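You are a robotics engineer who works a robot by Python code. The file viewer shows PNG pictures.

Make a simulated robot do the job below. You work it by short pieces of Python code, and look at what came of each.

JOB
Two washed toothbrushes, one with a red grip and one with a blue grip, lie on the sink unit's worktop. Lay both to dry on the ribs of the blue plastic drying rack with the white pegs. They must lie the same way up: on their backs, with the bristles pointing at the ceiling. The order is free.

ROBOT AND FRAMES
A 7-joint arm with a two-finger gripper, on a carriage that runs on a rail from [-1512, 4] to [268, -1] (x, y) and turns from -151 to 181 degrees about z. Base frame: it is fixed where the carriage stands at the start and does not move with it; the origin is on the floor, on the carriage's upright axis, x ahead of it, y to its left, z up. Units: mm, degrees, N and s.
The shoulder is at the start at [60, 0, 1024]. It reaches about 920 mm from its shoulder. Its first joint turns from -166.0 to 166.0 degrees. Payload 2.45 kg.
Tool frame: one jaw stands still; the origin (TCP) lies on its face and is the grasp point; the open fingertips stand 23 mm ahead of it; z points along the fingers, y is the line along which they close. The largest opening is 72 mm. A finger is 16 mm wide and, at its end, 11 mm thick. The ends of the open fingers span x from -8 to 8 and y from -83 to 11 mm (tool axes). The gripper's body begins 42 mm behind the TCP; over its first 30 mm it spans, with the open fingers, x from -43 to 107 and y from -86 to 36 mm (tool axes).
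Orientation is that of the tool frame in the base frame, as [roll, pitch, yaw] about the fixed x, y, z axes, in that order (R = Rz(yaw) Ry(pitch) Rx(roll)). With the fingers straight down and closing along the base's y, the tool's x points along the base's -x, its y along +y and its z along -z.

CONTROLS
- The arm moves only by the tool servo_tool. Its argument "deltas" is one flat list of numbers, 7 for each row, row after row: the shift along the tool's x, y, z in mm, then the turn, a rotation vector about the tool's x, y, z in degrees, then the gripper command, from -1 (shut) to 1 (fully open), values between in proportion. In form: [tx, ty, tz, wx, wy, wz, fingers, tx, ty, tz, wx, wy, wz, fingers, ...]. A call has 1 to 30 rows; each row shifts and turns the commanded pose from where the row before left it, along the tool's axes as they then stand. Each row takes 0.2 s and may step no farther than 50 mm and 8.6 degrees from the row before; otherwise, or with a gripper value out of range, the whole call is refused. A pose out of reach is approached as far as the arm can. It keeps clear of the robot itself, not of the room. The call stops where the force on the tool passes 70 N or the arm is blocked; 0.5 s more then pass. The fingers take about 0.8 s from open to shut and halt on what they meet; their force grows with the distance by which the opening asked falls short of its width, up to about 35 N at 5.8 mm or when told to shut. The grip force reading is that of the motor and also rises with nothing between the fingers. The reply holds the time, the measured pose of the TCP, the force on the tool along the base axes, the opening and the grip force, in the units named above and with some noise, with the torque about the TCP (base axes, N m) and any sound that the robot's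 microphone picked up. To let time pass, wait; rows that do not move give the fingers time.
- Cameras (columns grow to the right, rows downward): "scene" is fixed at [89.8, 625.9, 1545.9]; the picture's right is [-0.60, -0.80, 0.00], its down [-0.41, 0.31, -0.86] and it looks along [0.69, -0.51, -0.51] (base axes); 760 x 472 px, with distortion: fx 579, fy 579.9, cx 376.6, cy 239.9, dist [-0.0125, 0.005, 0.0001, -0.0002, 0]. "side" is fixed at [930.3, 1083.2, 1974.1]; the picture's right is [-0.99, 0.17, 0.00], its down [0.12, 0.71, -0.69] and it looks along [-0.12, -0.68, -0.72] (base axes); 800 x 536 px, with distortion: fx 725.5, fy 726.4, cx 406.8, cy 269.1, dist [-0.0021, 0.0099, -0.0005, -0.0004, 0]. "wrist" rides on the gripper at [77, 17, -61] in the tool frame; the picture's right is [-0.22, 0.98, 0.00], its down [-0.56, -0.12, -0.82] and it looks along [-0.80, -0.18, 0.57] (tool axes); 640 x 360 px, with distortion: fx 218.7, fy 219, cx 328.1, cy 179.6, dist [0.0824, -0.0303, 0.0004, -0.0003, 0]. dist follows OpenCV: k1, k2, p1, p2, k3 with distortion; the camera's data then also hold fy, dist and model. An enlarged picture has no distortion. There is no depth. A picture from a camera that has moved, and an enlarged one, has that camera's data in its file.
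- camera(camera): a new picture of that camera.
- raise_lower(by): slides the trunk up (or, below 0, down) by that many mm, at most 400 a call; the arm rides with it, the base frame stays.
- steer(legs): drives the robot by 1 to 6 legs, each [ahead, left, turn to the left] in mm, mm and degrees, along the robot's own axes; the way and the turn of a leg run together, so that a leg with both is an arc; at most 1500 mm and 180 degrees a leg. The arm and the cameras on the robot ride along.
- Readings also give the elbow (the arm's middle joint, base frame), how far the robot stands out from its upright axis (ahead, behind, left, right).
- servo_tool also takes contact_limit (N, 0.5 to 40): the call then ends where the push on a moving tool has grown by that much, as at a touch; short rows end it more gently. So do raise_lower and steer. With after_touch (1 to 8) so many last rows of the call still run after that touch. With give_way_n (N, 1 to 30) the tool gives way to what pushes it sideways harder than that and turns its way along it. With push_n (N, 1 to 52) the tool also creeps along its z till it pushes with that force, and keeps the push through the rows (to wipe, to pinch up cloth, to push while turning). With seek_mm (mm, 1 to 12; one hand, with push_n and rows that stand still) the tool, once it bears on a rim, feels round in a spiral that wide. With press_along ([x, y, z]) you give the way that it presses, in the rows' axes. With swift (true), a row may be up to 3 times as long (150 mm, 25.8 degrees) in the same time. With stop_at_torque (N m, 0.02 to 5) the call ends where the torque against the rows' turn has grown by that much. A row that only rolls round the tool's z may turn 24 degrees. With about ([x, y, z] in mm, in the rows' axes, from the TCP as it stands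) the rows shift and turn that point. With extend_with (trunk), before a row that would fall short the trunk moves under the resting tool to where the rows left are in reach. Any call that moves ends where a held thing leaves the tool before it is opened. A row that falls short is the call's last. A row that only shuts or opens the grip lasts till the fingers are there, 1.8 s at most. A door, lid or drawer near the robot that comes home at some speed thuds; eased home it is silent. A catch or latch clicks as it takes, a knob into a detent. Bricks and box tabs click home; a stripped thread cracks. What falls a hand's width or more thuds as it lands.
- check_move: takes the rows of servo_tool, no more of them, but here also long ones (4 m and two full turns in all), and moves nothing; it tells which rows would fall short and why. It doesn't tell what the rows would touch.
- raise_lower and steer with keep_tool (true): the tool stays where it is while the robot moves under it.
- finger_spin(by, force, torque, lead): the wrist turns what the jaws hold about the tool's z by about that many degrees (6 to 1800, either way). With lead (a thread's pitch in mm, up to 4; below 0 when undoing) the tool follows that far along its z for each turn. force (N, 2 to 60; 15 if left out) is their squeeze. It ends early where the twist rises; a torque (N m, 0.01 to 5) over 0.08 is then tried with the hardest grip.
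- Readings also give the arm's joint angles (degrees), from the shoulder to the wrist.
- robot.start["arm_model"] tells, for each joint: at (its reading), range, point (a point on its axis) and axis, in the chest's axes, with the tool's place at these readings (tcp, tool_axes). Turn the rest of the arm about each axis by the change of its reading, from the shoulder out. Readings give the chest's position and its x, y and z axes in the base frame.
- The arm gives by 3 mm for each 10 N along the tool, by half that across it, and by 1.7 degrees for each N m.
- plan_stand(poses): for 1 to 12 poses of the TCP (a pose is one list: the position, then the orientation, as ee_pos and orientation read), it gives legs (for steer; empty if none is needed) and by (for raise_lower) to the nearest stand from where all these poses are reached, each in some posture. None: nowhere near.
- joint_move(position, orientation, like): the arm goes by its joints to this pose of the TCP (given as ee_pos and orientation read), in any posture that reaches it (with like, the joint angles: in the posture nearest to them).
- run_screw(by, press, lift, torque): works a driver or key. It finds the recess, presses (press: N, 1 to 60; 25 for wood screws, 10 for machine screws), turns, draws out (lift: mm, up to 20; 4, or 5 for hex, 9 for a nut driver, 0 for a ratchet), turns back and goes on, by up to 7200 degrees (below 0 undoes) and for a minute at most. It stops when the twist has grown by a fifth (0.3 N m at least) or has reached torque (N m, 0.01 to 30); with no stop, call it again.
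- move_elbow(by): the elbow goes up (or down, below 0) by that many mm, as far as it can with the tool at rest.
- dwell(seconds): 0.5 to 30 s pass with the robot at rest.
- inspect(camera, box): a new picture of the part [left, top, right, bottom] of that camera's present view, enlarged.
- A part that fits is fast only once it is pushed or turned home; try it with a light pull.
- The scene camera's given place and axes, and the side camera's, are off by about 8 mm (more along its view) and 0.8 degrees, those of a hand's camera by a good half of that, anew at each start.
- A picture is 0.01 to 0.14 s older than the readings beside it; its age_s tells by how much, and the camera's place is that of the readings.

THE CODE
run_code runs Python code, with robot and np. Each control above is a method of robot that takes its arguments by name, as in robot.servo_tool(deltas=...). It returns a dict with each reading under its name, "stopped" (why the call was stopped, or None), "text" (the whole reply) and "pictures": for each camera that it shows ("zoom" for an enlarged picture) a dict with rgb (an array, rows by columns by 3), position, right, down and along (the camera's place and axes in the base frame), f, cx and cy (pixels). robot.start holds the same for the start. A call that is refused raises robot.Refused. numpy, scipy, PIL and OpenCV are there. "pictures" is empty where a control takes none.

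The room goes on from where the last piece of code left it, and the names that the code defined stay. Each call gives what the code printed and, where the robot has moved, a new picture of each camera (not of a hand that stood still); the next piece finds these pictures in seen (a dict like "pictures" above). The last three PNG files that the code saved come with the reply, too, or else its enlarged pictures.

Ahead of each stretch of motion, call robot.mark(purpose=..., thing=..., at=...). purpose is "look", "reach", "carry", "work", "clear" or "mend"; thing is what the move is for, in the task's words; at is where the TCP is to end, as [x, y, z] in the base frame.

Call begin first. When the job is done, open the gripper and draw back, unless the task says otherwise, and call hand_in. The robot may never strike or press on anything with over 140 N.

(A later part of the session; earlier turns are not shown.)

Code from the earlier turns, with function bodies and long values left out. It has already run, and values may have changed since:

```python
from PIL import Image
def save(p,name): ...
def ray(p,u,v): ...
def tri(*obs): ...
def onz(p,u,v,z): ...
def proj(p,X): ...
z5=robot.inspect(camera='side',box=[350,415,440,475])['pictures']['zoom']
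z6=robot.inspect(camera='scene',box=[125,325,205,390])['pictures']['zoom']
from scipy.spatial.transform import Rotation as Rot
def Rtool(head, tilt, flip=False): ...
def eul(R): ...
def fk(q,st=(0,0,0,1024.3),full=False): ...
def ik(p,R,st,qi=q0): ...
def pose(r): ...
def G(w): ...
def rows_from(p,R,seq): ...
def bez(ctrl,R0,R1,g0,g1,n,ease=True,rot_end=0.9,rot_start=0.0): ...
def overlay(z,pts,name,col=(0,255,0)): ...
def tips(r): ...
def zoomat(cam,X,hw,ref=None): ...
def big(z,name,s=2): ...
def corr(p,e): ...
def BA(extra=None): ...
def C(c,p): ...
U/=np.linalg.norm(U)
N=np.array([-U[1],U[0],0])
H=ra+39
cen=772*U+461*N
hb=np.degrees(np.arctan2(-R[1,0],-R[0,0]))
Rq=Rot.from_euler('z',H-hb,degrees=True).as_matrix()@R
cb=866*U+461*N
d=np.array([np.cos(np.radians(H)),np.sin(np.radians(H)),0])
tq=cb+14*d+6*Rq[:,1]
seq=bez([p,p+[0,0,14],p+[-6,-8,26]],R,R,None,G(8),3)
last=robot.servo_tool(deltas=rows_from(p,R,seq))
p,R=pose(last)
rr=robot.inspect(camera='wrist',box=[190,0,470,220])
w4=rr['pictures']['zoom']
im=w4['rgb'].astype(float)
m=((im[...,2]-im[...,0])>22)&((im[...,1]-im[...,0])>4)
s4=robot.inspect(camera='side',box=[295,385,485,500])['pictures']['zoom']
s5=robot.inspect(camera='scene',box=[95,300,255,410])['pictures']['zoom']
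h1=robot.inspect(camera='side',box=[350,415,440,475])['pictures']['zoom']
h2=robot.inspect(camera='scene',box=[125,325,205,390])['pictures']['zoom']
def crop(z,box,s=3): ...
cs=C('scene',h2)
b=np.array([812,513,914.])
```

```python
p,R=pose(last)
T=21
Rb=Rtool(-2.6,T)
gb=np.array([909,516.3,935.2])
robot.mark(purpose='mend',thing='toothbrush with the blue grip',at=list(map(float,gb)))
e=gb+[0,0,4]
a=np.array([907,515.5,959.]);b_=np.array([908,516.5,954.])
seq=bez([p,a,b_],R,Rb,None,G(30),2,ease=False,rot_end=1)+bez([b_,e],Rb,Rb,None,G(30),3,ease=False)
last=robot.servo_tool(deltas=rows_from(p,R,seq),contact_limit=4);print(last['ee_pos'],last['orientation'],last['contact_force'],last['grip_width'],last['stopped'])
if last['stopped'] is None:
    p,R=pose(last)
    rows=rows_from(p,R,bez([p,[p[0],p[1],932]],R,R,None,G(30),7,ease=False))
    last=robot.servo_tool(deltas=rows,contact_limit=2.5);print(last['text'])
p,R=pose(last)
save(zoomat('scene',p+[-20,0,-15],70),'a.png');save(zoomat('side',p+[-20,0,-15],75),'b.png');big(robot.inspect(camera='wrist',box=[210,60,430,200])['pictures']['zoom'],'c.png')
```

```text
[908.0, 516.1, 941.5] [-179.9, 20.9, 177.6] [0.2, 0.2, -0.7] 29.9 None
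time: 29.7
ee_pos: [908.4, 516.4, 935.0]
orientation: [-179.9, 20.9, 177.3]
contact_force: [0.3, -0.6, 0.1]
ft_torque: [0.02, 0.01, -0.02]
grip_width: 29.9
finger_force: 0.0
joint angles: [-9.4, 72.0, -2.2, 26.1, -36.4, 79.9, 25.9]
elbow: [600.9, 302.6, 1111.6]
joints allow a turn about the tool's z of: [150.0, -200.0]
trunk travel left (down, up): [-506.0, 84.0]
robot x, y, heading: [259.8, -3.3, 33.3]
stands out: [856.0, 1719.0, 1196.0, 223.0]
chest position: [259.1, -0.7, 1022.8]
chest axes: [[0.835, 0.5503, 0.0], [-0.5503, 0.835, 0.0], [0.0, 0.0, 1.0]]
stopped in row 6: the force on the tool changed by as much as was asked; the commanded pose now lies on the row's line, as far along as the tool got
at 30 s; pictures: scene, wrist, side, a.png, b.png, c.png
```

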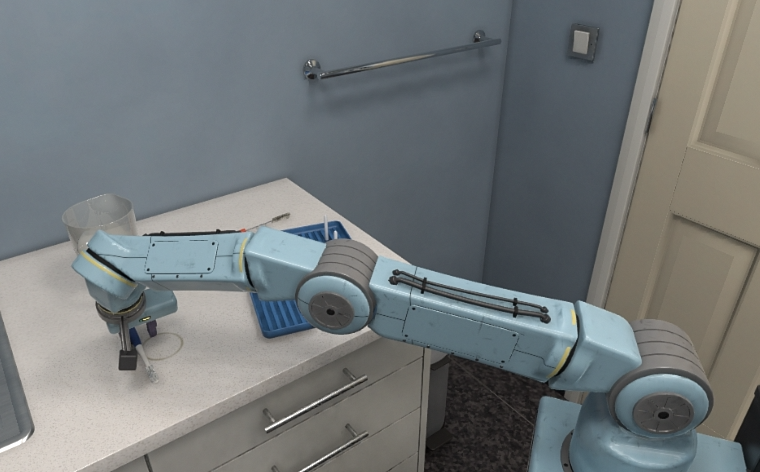

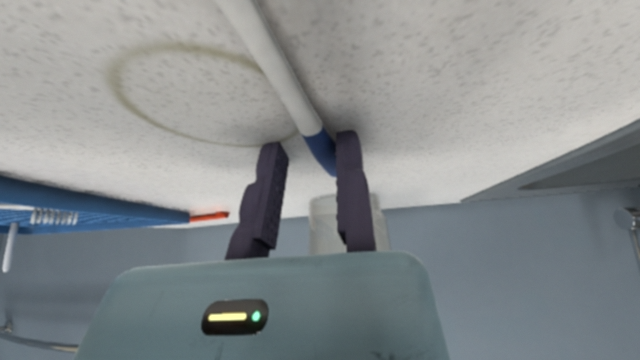

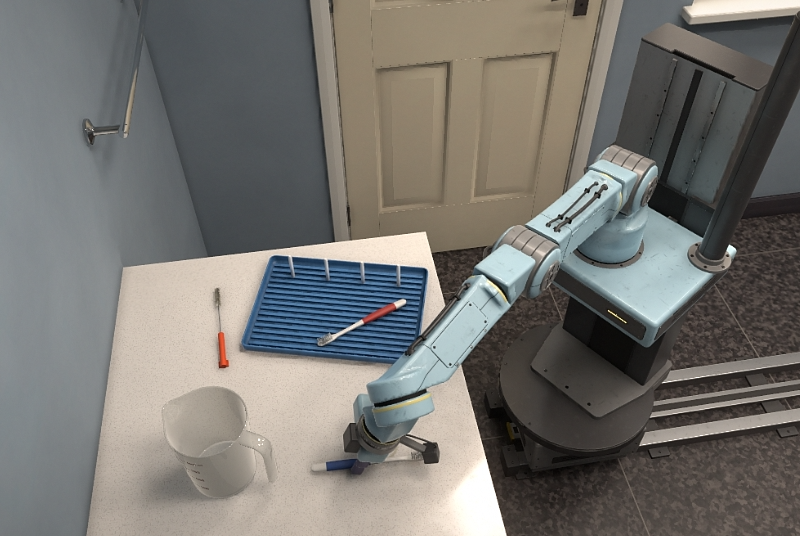

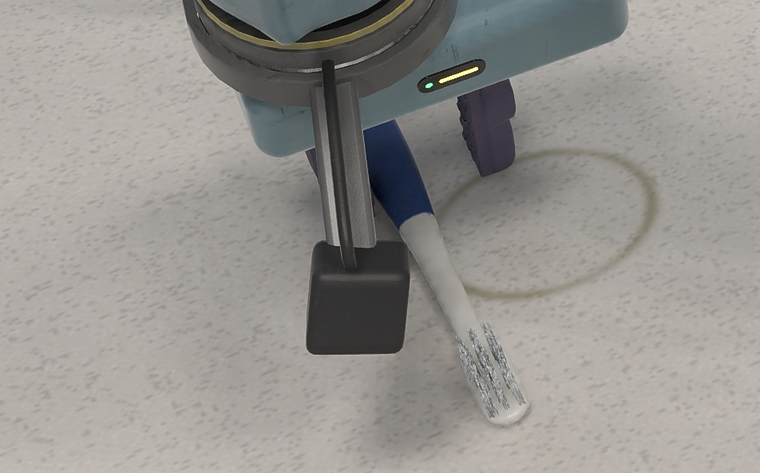

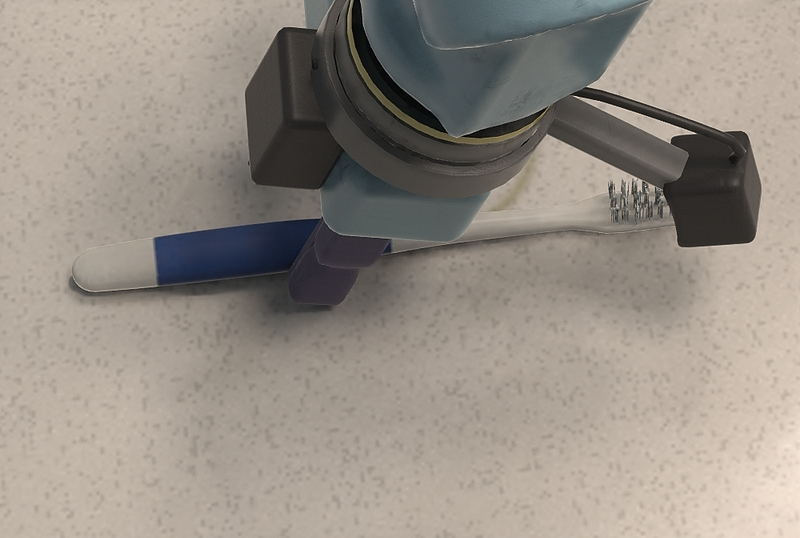

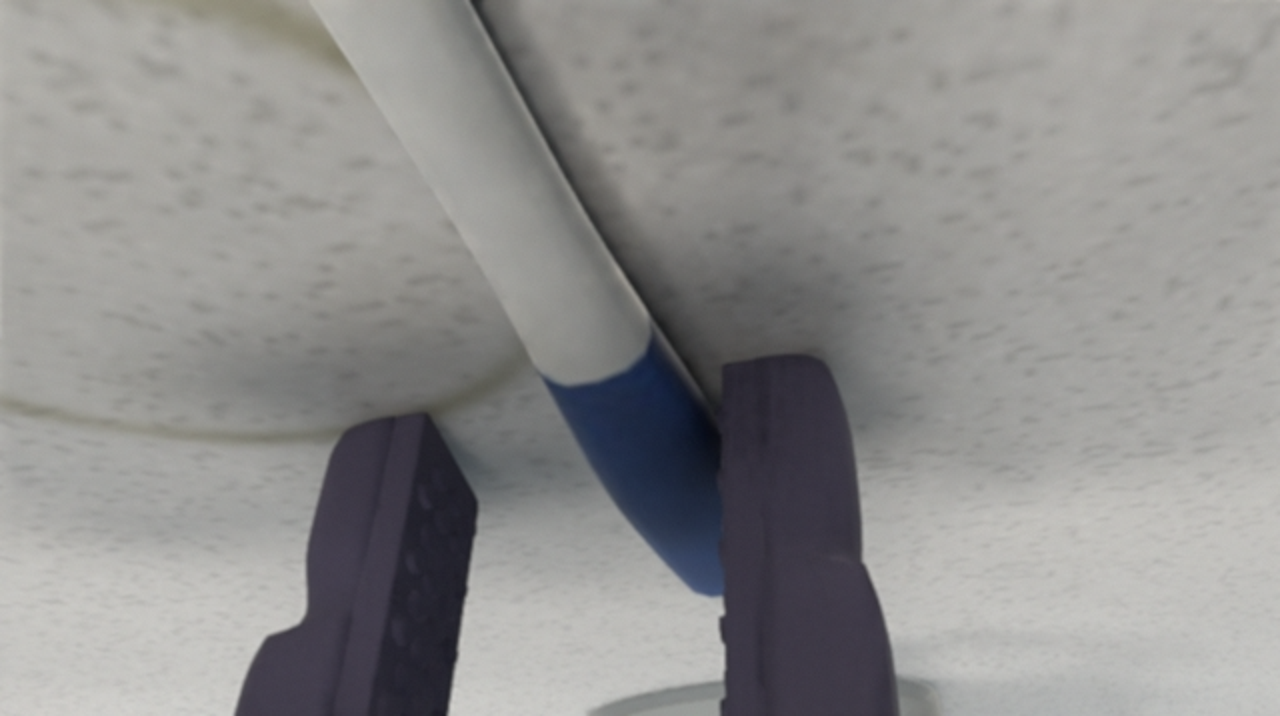

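```python
robot.mark(purpose='mend',thing='toothbrush with the blue grip',at=[908.4,516.4,935])
rows=[0,0,0,0,0,0,G(19), 0,0,0,0,0,0,G(15), 0,0,0,0,0,0,-1, 0,0,0,0,0,0,-1]
last=robot.servo_tool(deltas=rows);print(last['text'])
p,R=pose(last);bg=last
save(zoomat('scene',p+[-20,0,-15],70),'a.png');save(zoomat('side',p+[-20,0,-15],75),'b.png');big(robot.inspect(camera='wrist',box=[210,60,430,200])['pictures']['zoom'],'c.png')
```

```text
time: 31.1
ee_pos: [909.5, 518.4, 935.0]
orientation: [-179.9, 21.1, 177.5]
contact_force: [-0.6, -1.3, -0.3]
mean force: [-0.05, 0.23, 0.15]
ft_torque: [-0.02, 0.0, -0.02]
grip_width: 12.9
finger_force: 34.7
joint angles: [-9.4, 72.6, -2.3, 24.7, -36.6, 80.8, 25.4]
elbow: [604.3, 302.2, 1107.6]
joints allow a turn about the tool's z of: [150.0, -200.0]
trunk travel left (down, up): [-506.0, 84.0]
robot x, y, heading: [259.8, -3.3, 33.3]
stands out: [857.0, 1719.0, 1196.0, 223.0]
chest position: [259.1, -0.7, 1022.9]
chest axes: [[0.835, 0.5503, 0.0], [-0.5503, 0.835, 0.0], [0.0, 0.0, 1.0]]
at 31 s; pictures: scene, wrist, side, a.png, b.png, c.png
```

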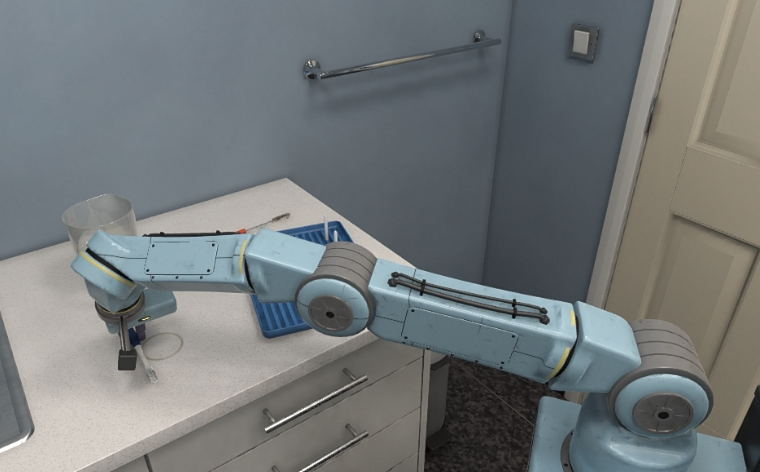

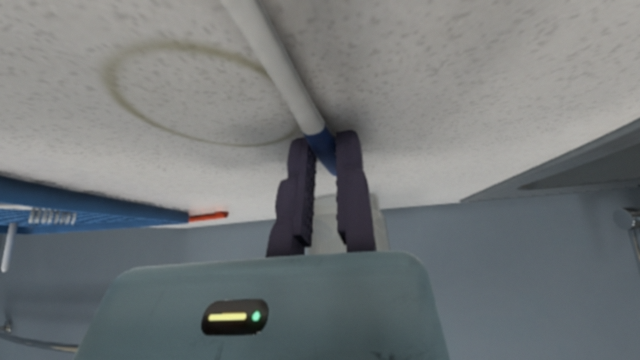

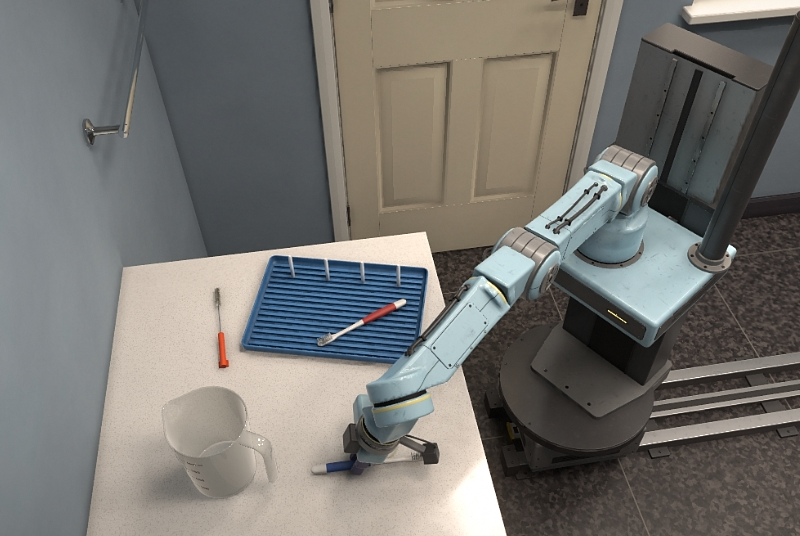

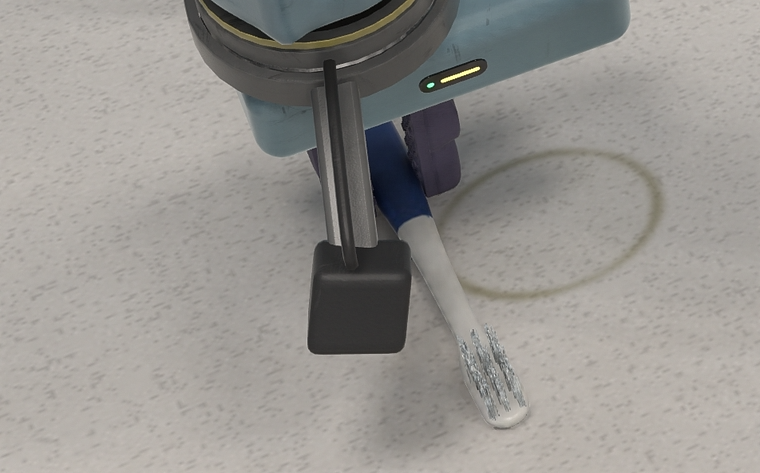

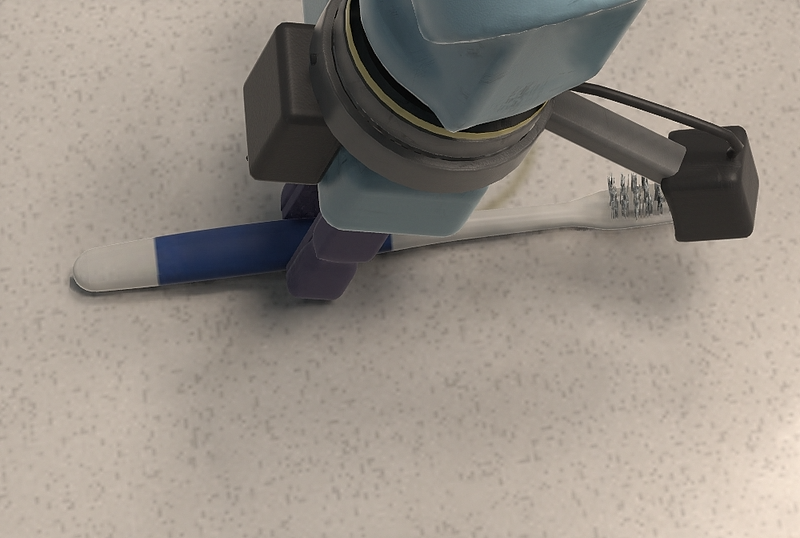

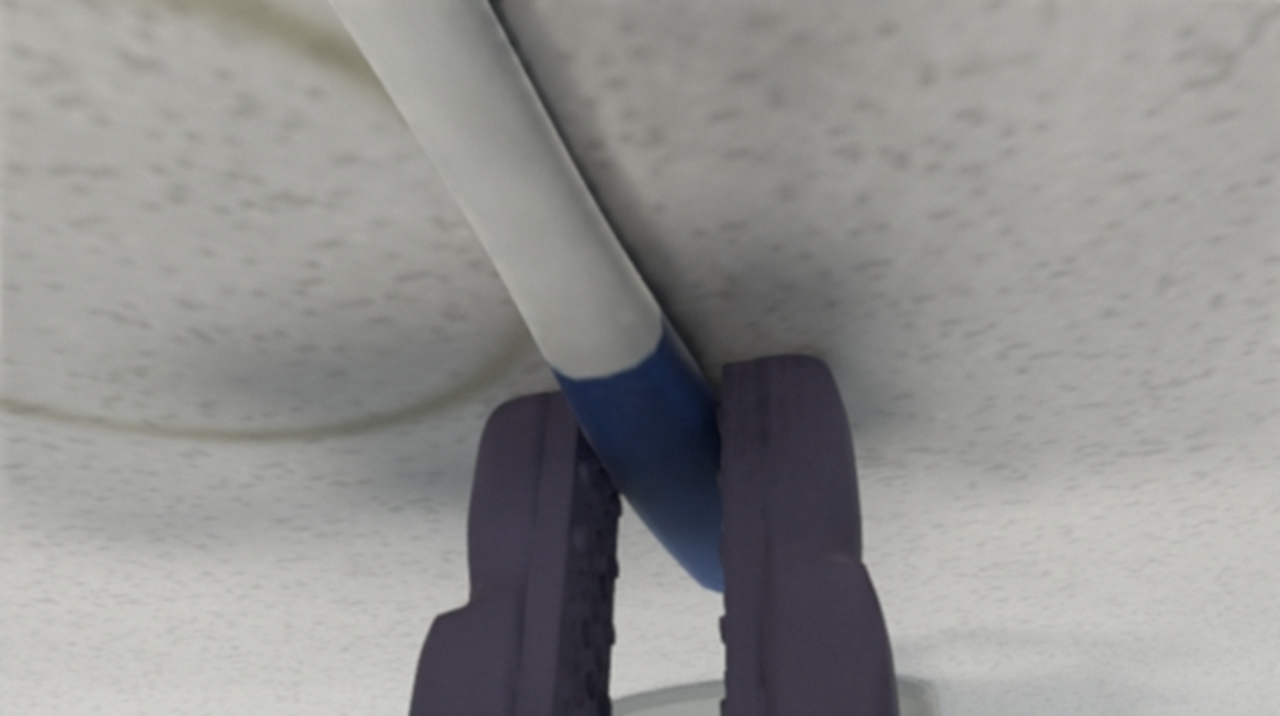

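```python
p,R=pose(last)
hb=np.degrees(np.arctan2(-R[1,0],-R[0,0]))
Rq=Rot.from_euler('z',H-hb+0.5,degrees=True).as_matrix()@R
tq=cb+14*d+6*Rq[:,1];tq[2]=949
robot.mark(purpose='carry',thing='toothbrush with the blue grip',at=[tq[0],tq[1],943])
seq=bez([p,p+[-18,-22,85],tq+[0,0,80],tq],R,Rq,None,-1,17,rot_start=0.15,rot_end=0.85)
print(np.array([s_[0] for s_ in seq]).round(0).tolist())
allr=rows_from(p,R,seq)
chk=robot.check_move(deltas=allr)['text'];print(chk)
if 'every row' in chk:
    last=robot.servo_tool(deltas=allr[:14]);print(last['ee_pos'],last['grip_width'],last['finger_force'],last['stopped'])
    if last['stopped'] is None and abs(last['grip_width']-12.9)<0.5 and last['finger_force']>25:
        last=robot.servo_tool(deltas=allr[14:]);print(last['text'])
p,R=pose(last)
save(zoomat('scene',p+[-30,0,-15],75),'a.png');save(zoomat('side',p+[-30,0,-15],80),'b.png');big(robot.inspect(camera='wrist',box=[210,60,430,200])['pictures']['zoom'],'c.png')
```

```text
[[908.0, 515.0, 943.0], [907.0, 508.0, 954.0], [907.0, 495.0, 966.0], [909.0, 478.0, 977.0], [912.0, 456.0, 986.0], [917.0, 432.0, 994.0], [922.0, 406.0, 999.0], [928.0, 378.0, 1002.0], [935.0, 351.0, 1004.0], [942.0, 323.0, 1004.0], [948.0, 297.0, 1001.0], [955.0, 272.0, 997.0], [960.0, 250.0, 990.0], [965.0, 232.0, 981.0], [969.0, 220.0, 970.0], [970.0, 213.0, 958.0], [971.0, 212.0, 949.0]]
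every row is in reach
[905.4, 509.1, 953.8] 12.9 35.0 None
time: 35.2
ee_pos: [969.9, 210.2, 947.8]
orientation: [179.9, 21.1, -156.9]
contact_force: [-0.5, 0.4, -0.1]
ft_torque: [-0.03, -0.01, 0.02]
grip_width: 12.9
finger_force: 35.0
joint angles: [27.4, 48.9, 14.9, 75.4, -24.1, 42.2, -11.0]
elbow: [635.7, 78.7, 1261.9]
joints allow a turn about the tool's z of: [250.0, -180.0]
trunk travel left (down, up): [-506.0, 84.0]
robot x, y, heading: [259.8, -3.3, 33.3]
stands out: [734.0, 1719.0, 1196.0, 294.0]
chest position: [259.1, -0.8, 1022.9]
chest axes: [[0.835, 0.5503, 0.0], [-0.5503, 0.835, 0.0001], [0.0, 0.0, 1.0]]
at 35 s; pictures: scene, wrist, side, a.png, b.png, c.png
```

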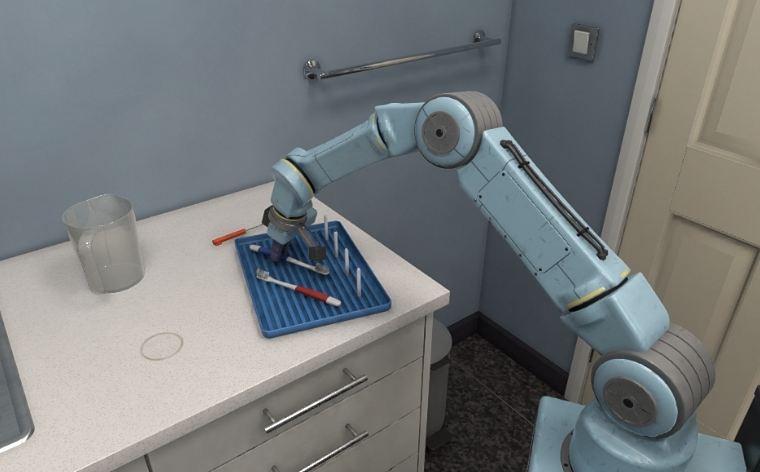

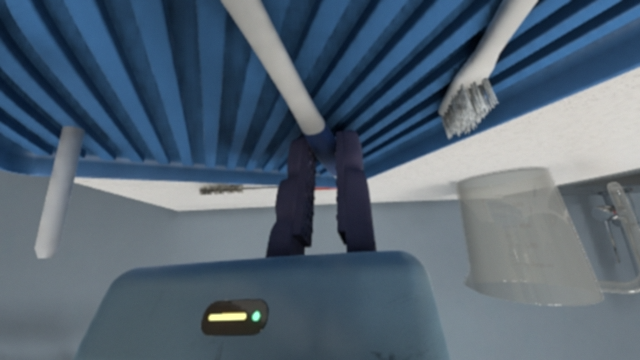

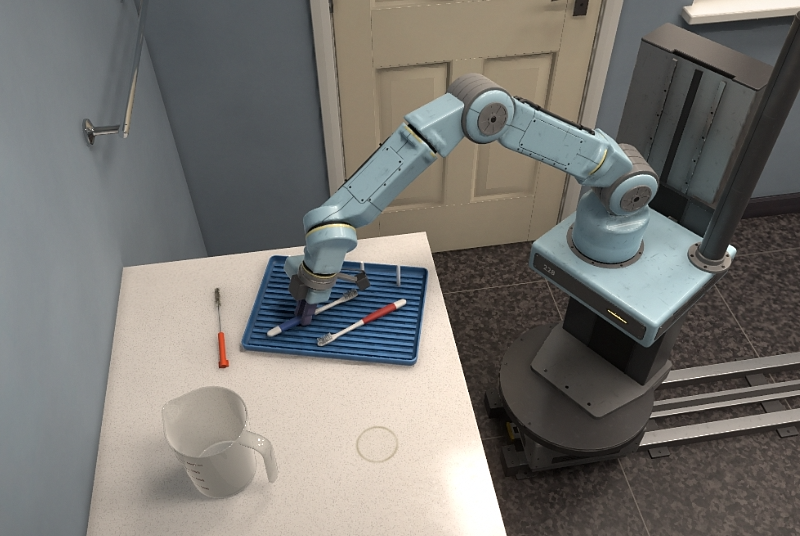

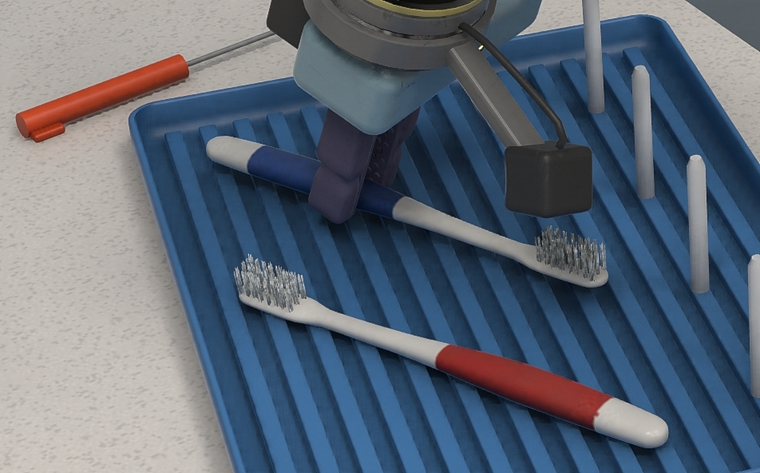

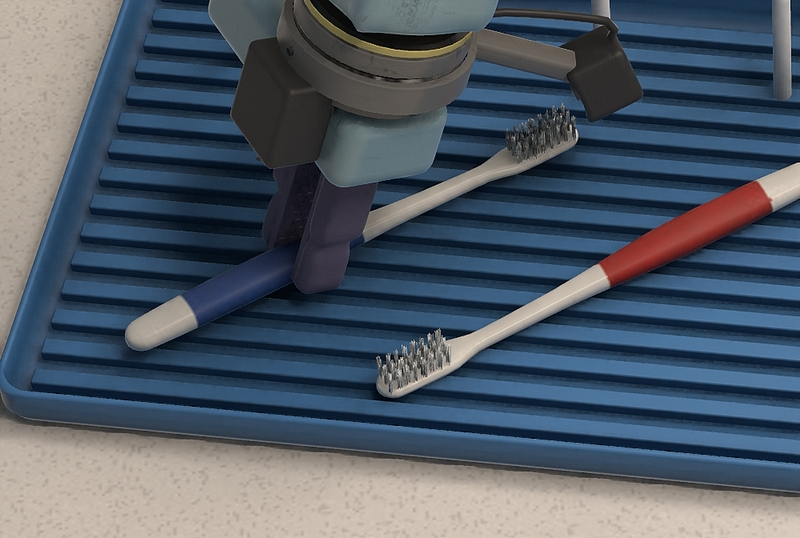

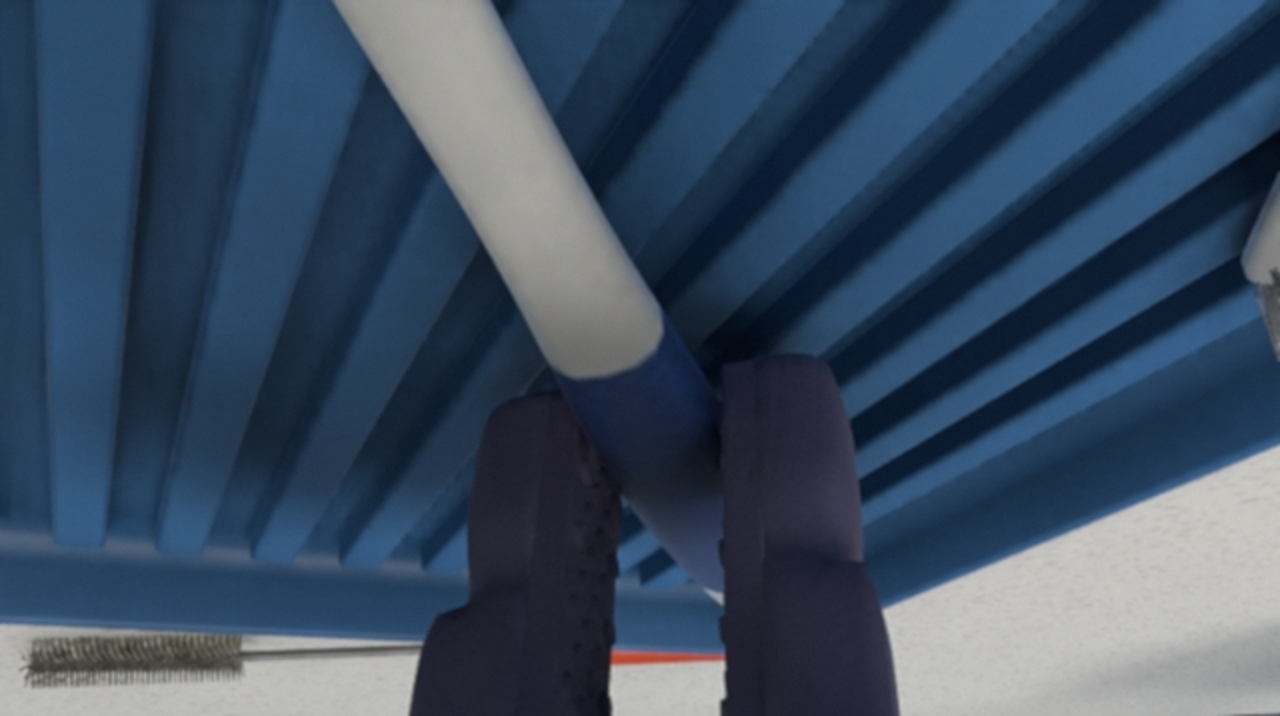

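```python
p,R=pose(last)
robot.mark(purpose='carry',thing='toothbrush with the blue grip',at=[p[0],p[1],943])
seq=[(p-[0,0,z],R,-1) for z in (2,3,3.7,4.4,5.1,5.8,6.5,7.2,7.9,8.6)]
last=robot.servo_tool(deltas=rows_from(p,R,seq),contact_limit=2.0);print(last['text'])
p,R=pose(last)
save(zoomat('scene',p+[-30,0,-15],65),'a.png');save(zoomat('side',p+[-20,0,-15],70),'b.png');big(robot.inspect(camera='wrist',box=[210,60,430,200])['pictures']['zoom'],'c.png')
```

```text
time: 37.2
ee_pos: [969.7, 209.6, 942.7]
orientation: [-180.0, 21.1, -156.8]
contact_force: [0.1, -0.2, 0.4]
ft_torque: [0.0, 0.02, 0.01]
grip_width: 12.9
finger_force: 34.7
joint angles: [27.2, 49.3, 14.7, 75.7, -24.0, 41.4, -10.6]
elbow: [640.7, 79.8, 1260.5]
joints allow a turn about the tool's z of: [250.0, -180.0]
trunk travel left (down, up): [-506.0, 84.0]
robot x, y, heading: [259.8, -3.3, 33.3]
stands out: [734.0, 1719.0, 1196.0, 292.0]
chest position: [259.1, -0.7, 1022.9]
chest axes: [[0.835, 0.5503, 0.0], [-0.5503, 0.835, 0.0], [0.0, 0.0, 1.0]]
stopped in row 8: the force on the tool changed by as much as was asked; the commanded pose now lies on the row's line, as far along as the tool got
at 37 s; pictures: scene, wrist, side, a.png, b.png, c.png
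```

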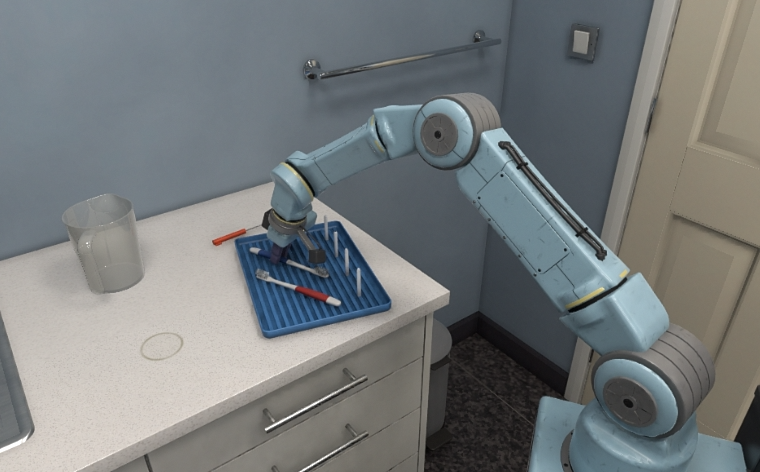

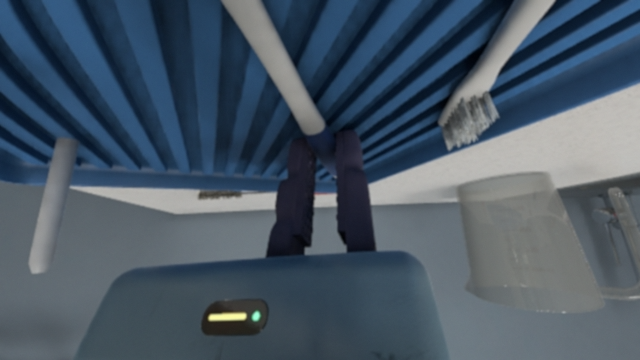

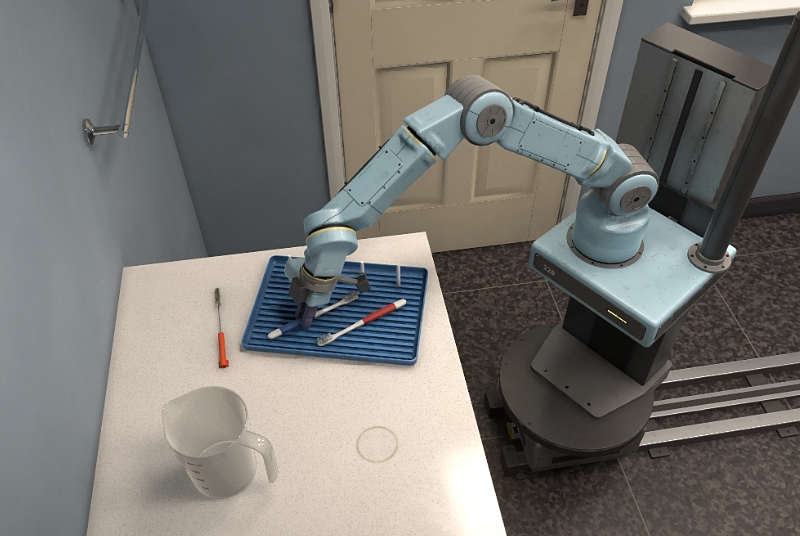

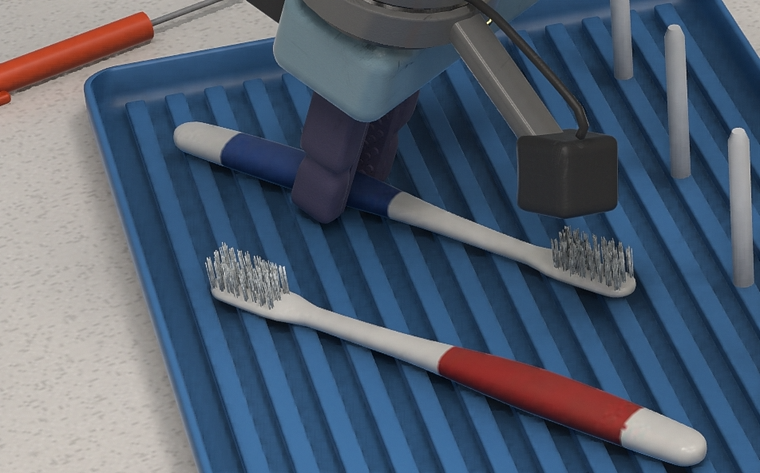

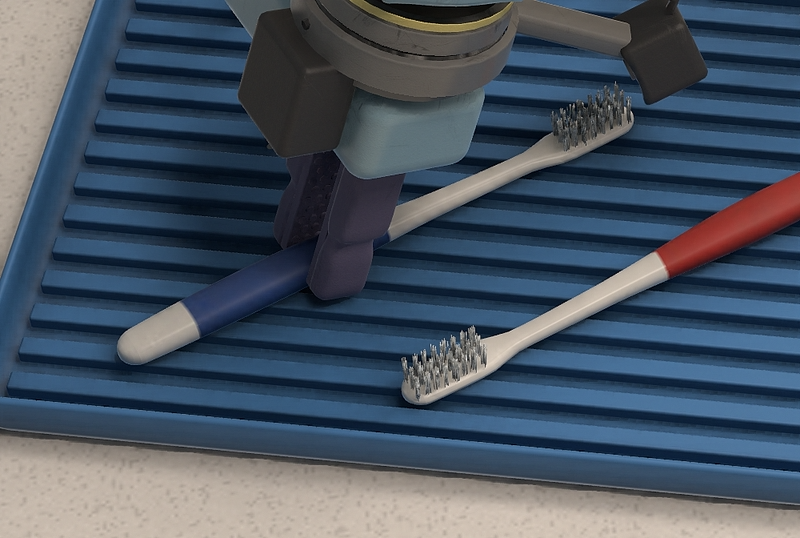

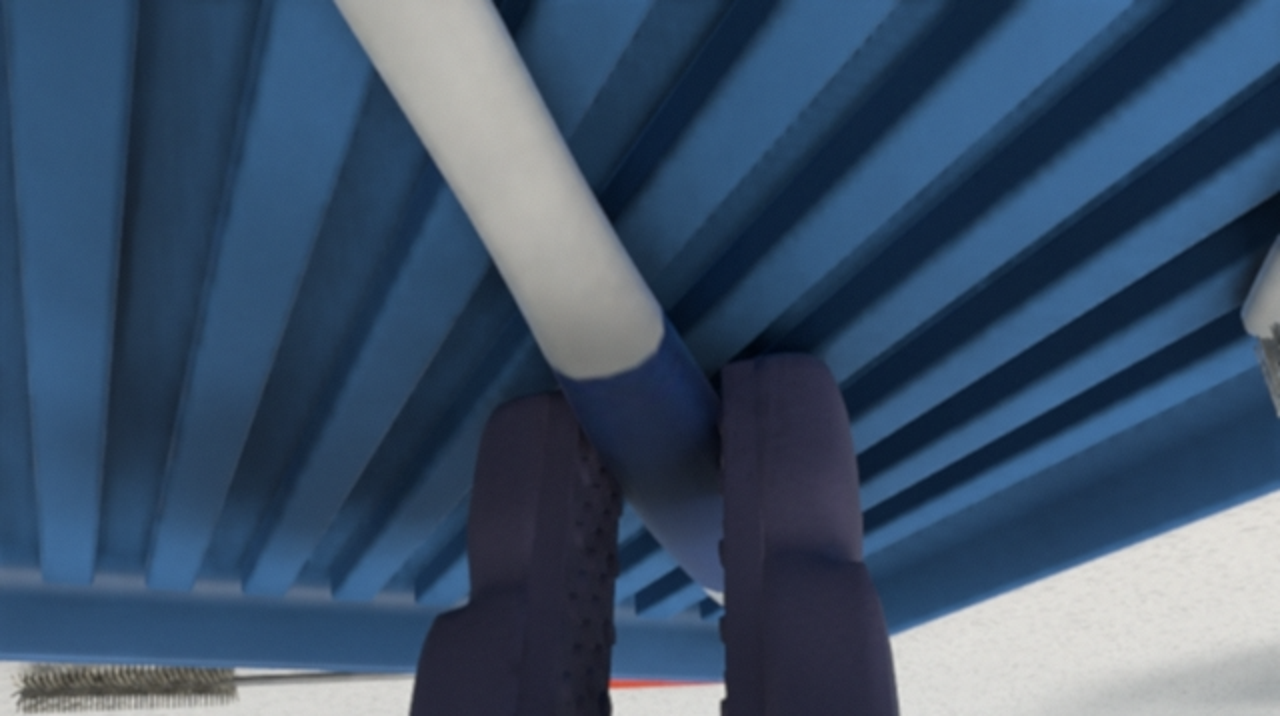

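```python
p,R=pose(last);y=R[:,1]
end=np.array([820,170,1150.])
robot.mark(purpose='clear',thing='toothbrush with the blue grip',at=list(map(float,end)))
seq1=[(p,R,G(17)),(p+1.0*y+[0,0,0.8],R,G(22)),(p+3*y+[0,0,2],R,G(28)),(p+4*y+[0,0,10],R,G(32))]
p1=seq1[-1][0]
seq2=bez([p1,p1+[0,0,140],end],R,R,G(32),1,10,rot_start=0.25,rot_end=0.8)
last=robot.servo_tool(deltas=rows_from(p,R,seq1+seq2));print(last['text'])
mid=(cen+cb)/2+[0,0,922]
f1=zoomat('scene',mid,63);f2=zoomat('side',mid,80)
save(f1,'a.png');save(f2,'b.png');f3=robot.inspect(camera='side',box=[230,235,445,380])['pictures']['zoom'];save(f3,'c.png')
```

```text
time: 40.5
ee_pos: [821.0, 171.5, 1152.2]
orientation: [179.9, 21.0, -157.0]
contact_force: [0.4, -0.3, -0.3]
ft_torque: [0.03, -0.02, 0.0]
grip_width: 71.8
finger_force: 0.0
joint angles: [33.4, 16.8, 18.0, 94.9, -18.4, 56.3, -19.9]
elbow: [461.9, 46.7, 1401.3]
joints allow a turn about the tool's z of: [310.0, -180.0]
trunk travel left (down, up): [-506.0, 84.0]
robot x, y, heading: [259.8, -3.3, 33.3]
stands out: [589.0, 1719.0, 1196.0, 252.0]
chest position: [259.1, -0.8, 1022.9]
chest axes: [[0.835, 0.5503, 0.0001], [-0.5503, 0.835, 0.0], [0.0, -0.0001, 1.0]]
at 40 s; pictures: scene, wrist, side, a.png, b.png, c.png
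```

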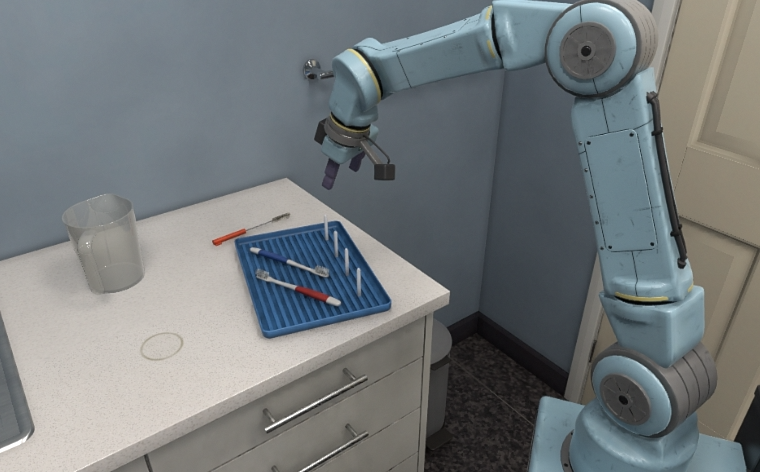

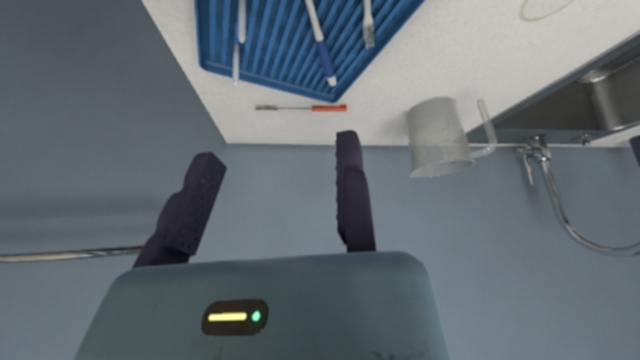

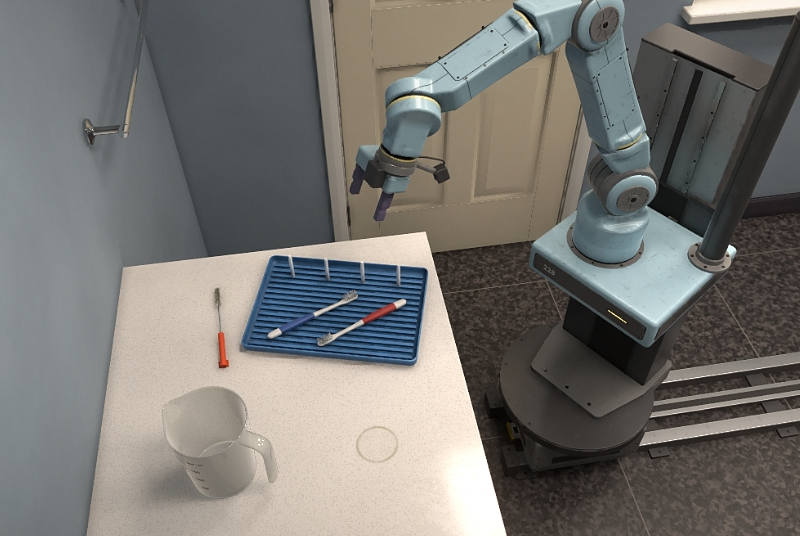

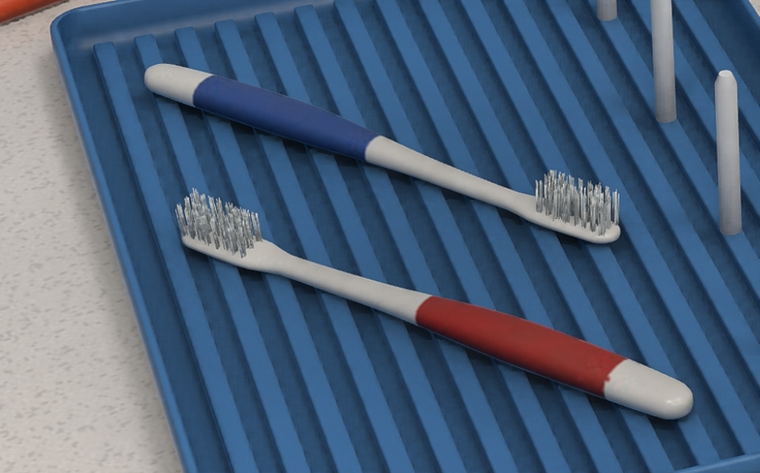

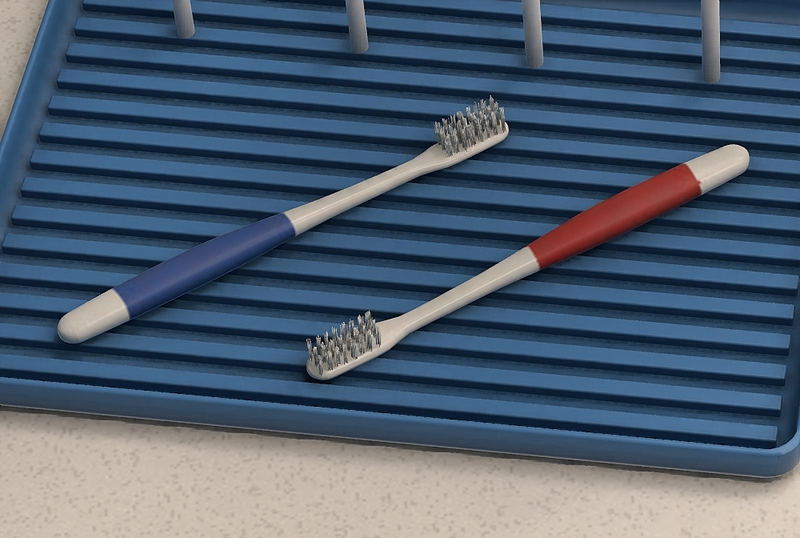

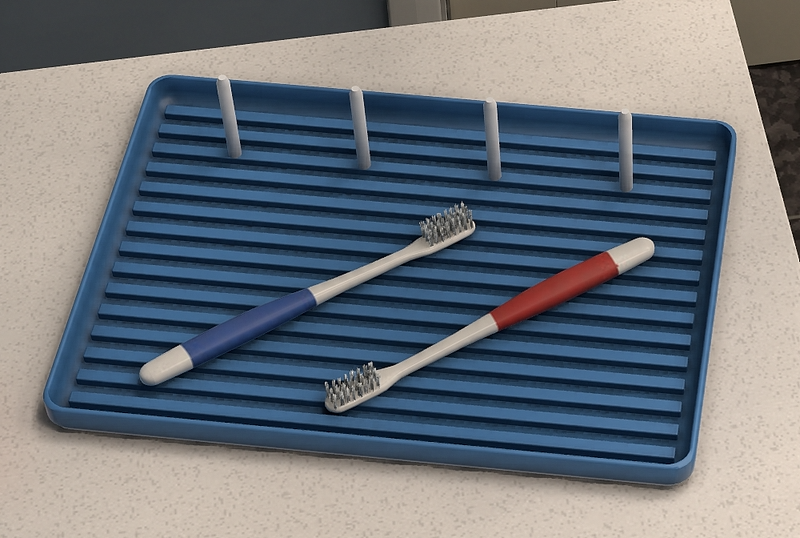

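Request:
hand_in()

```text
Handed in.
```

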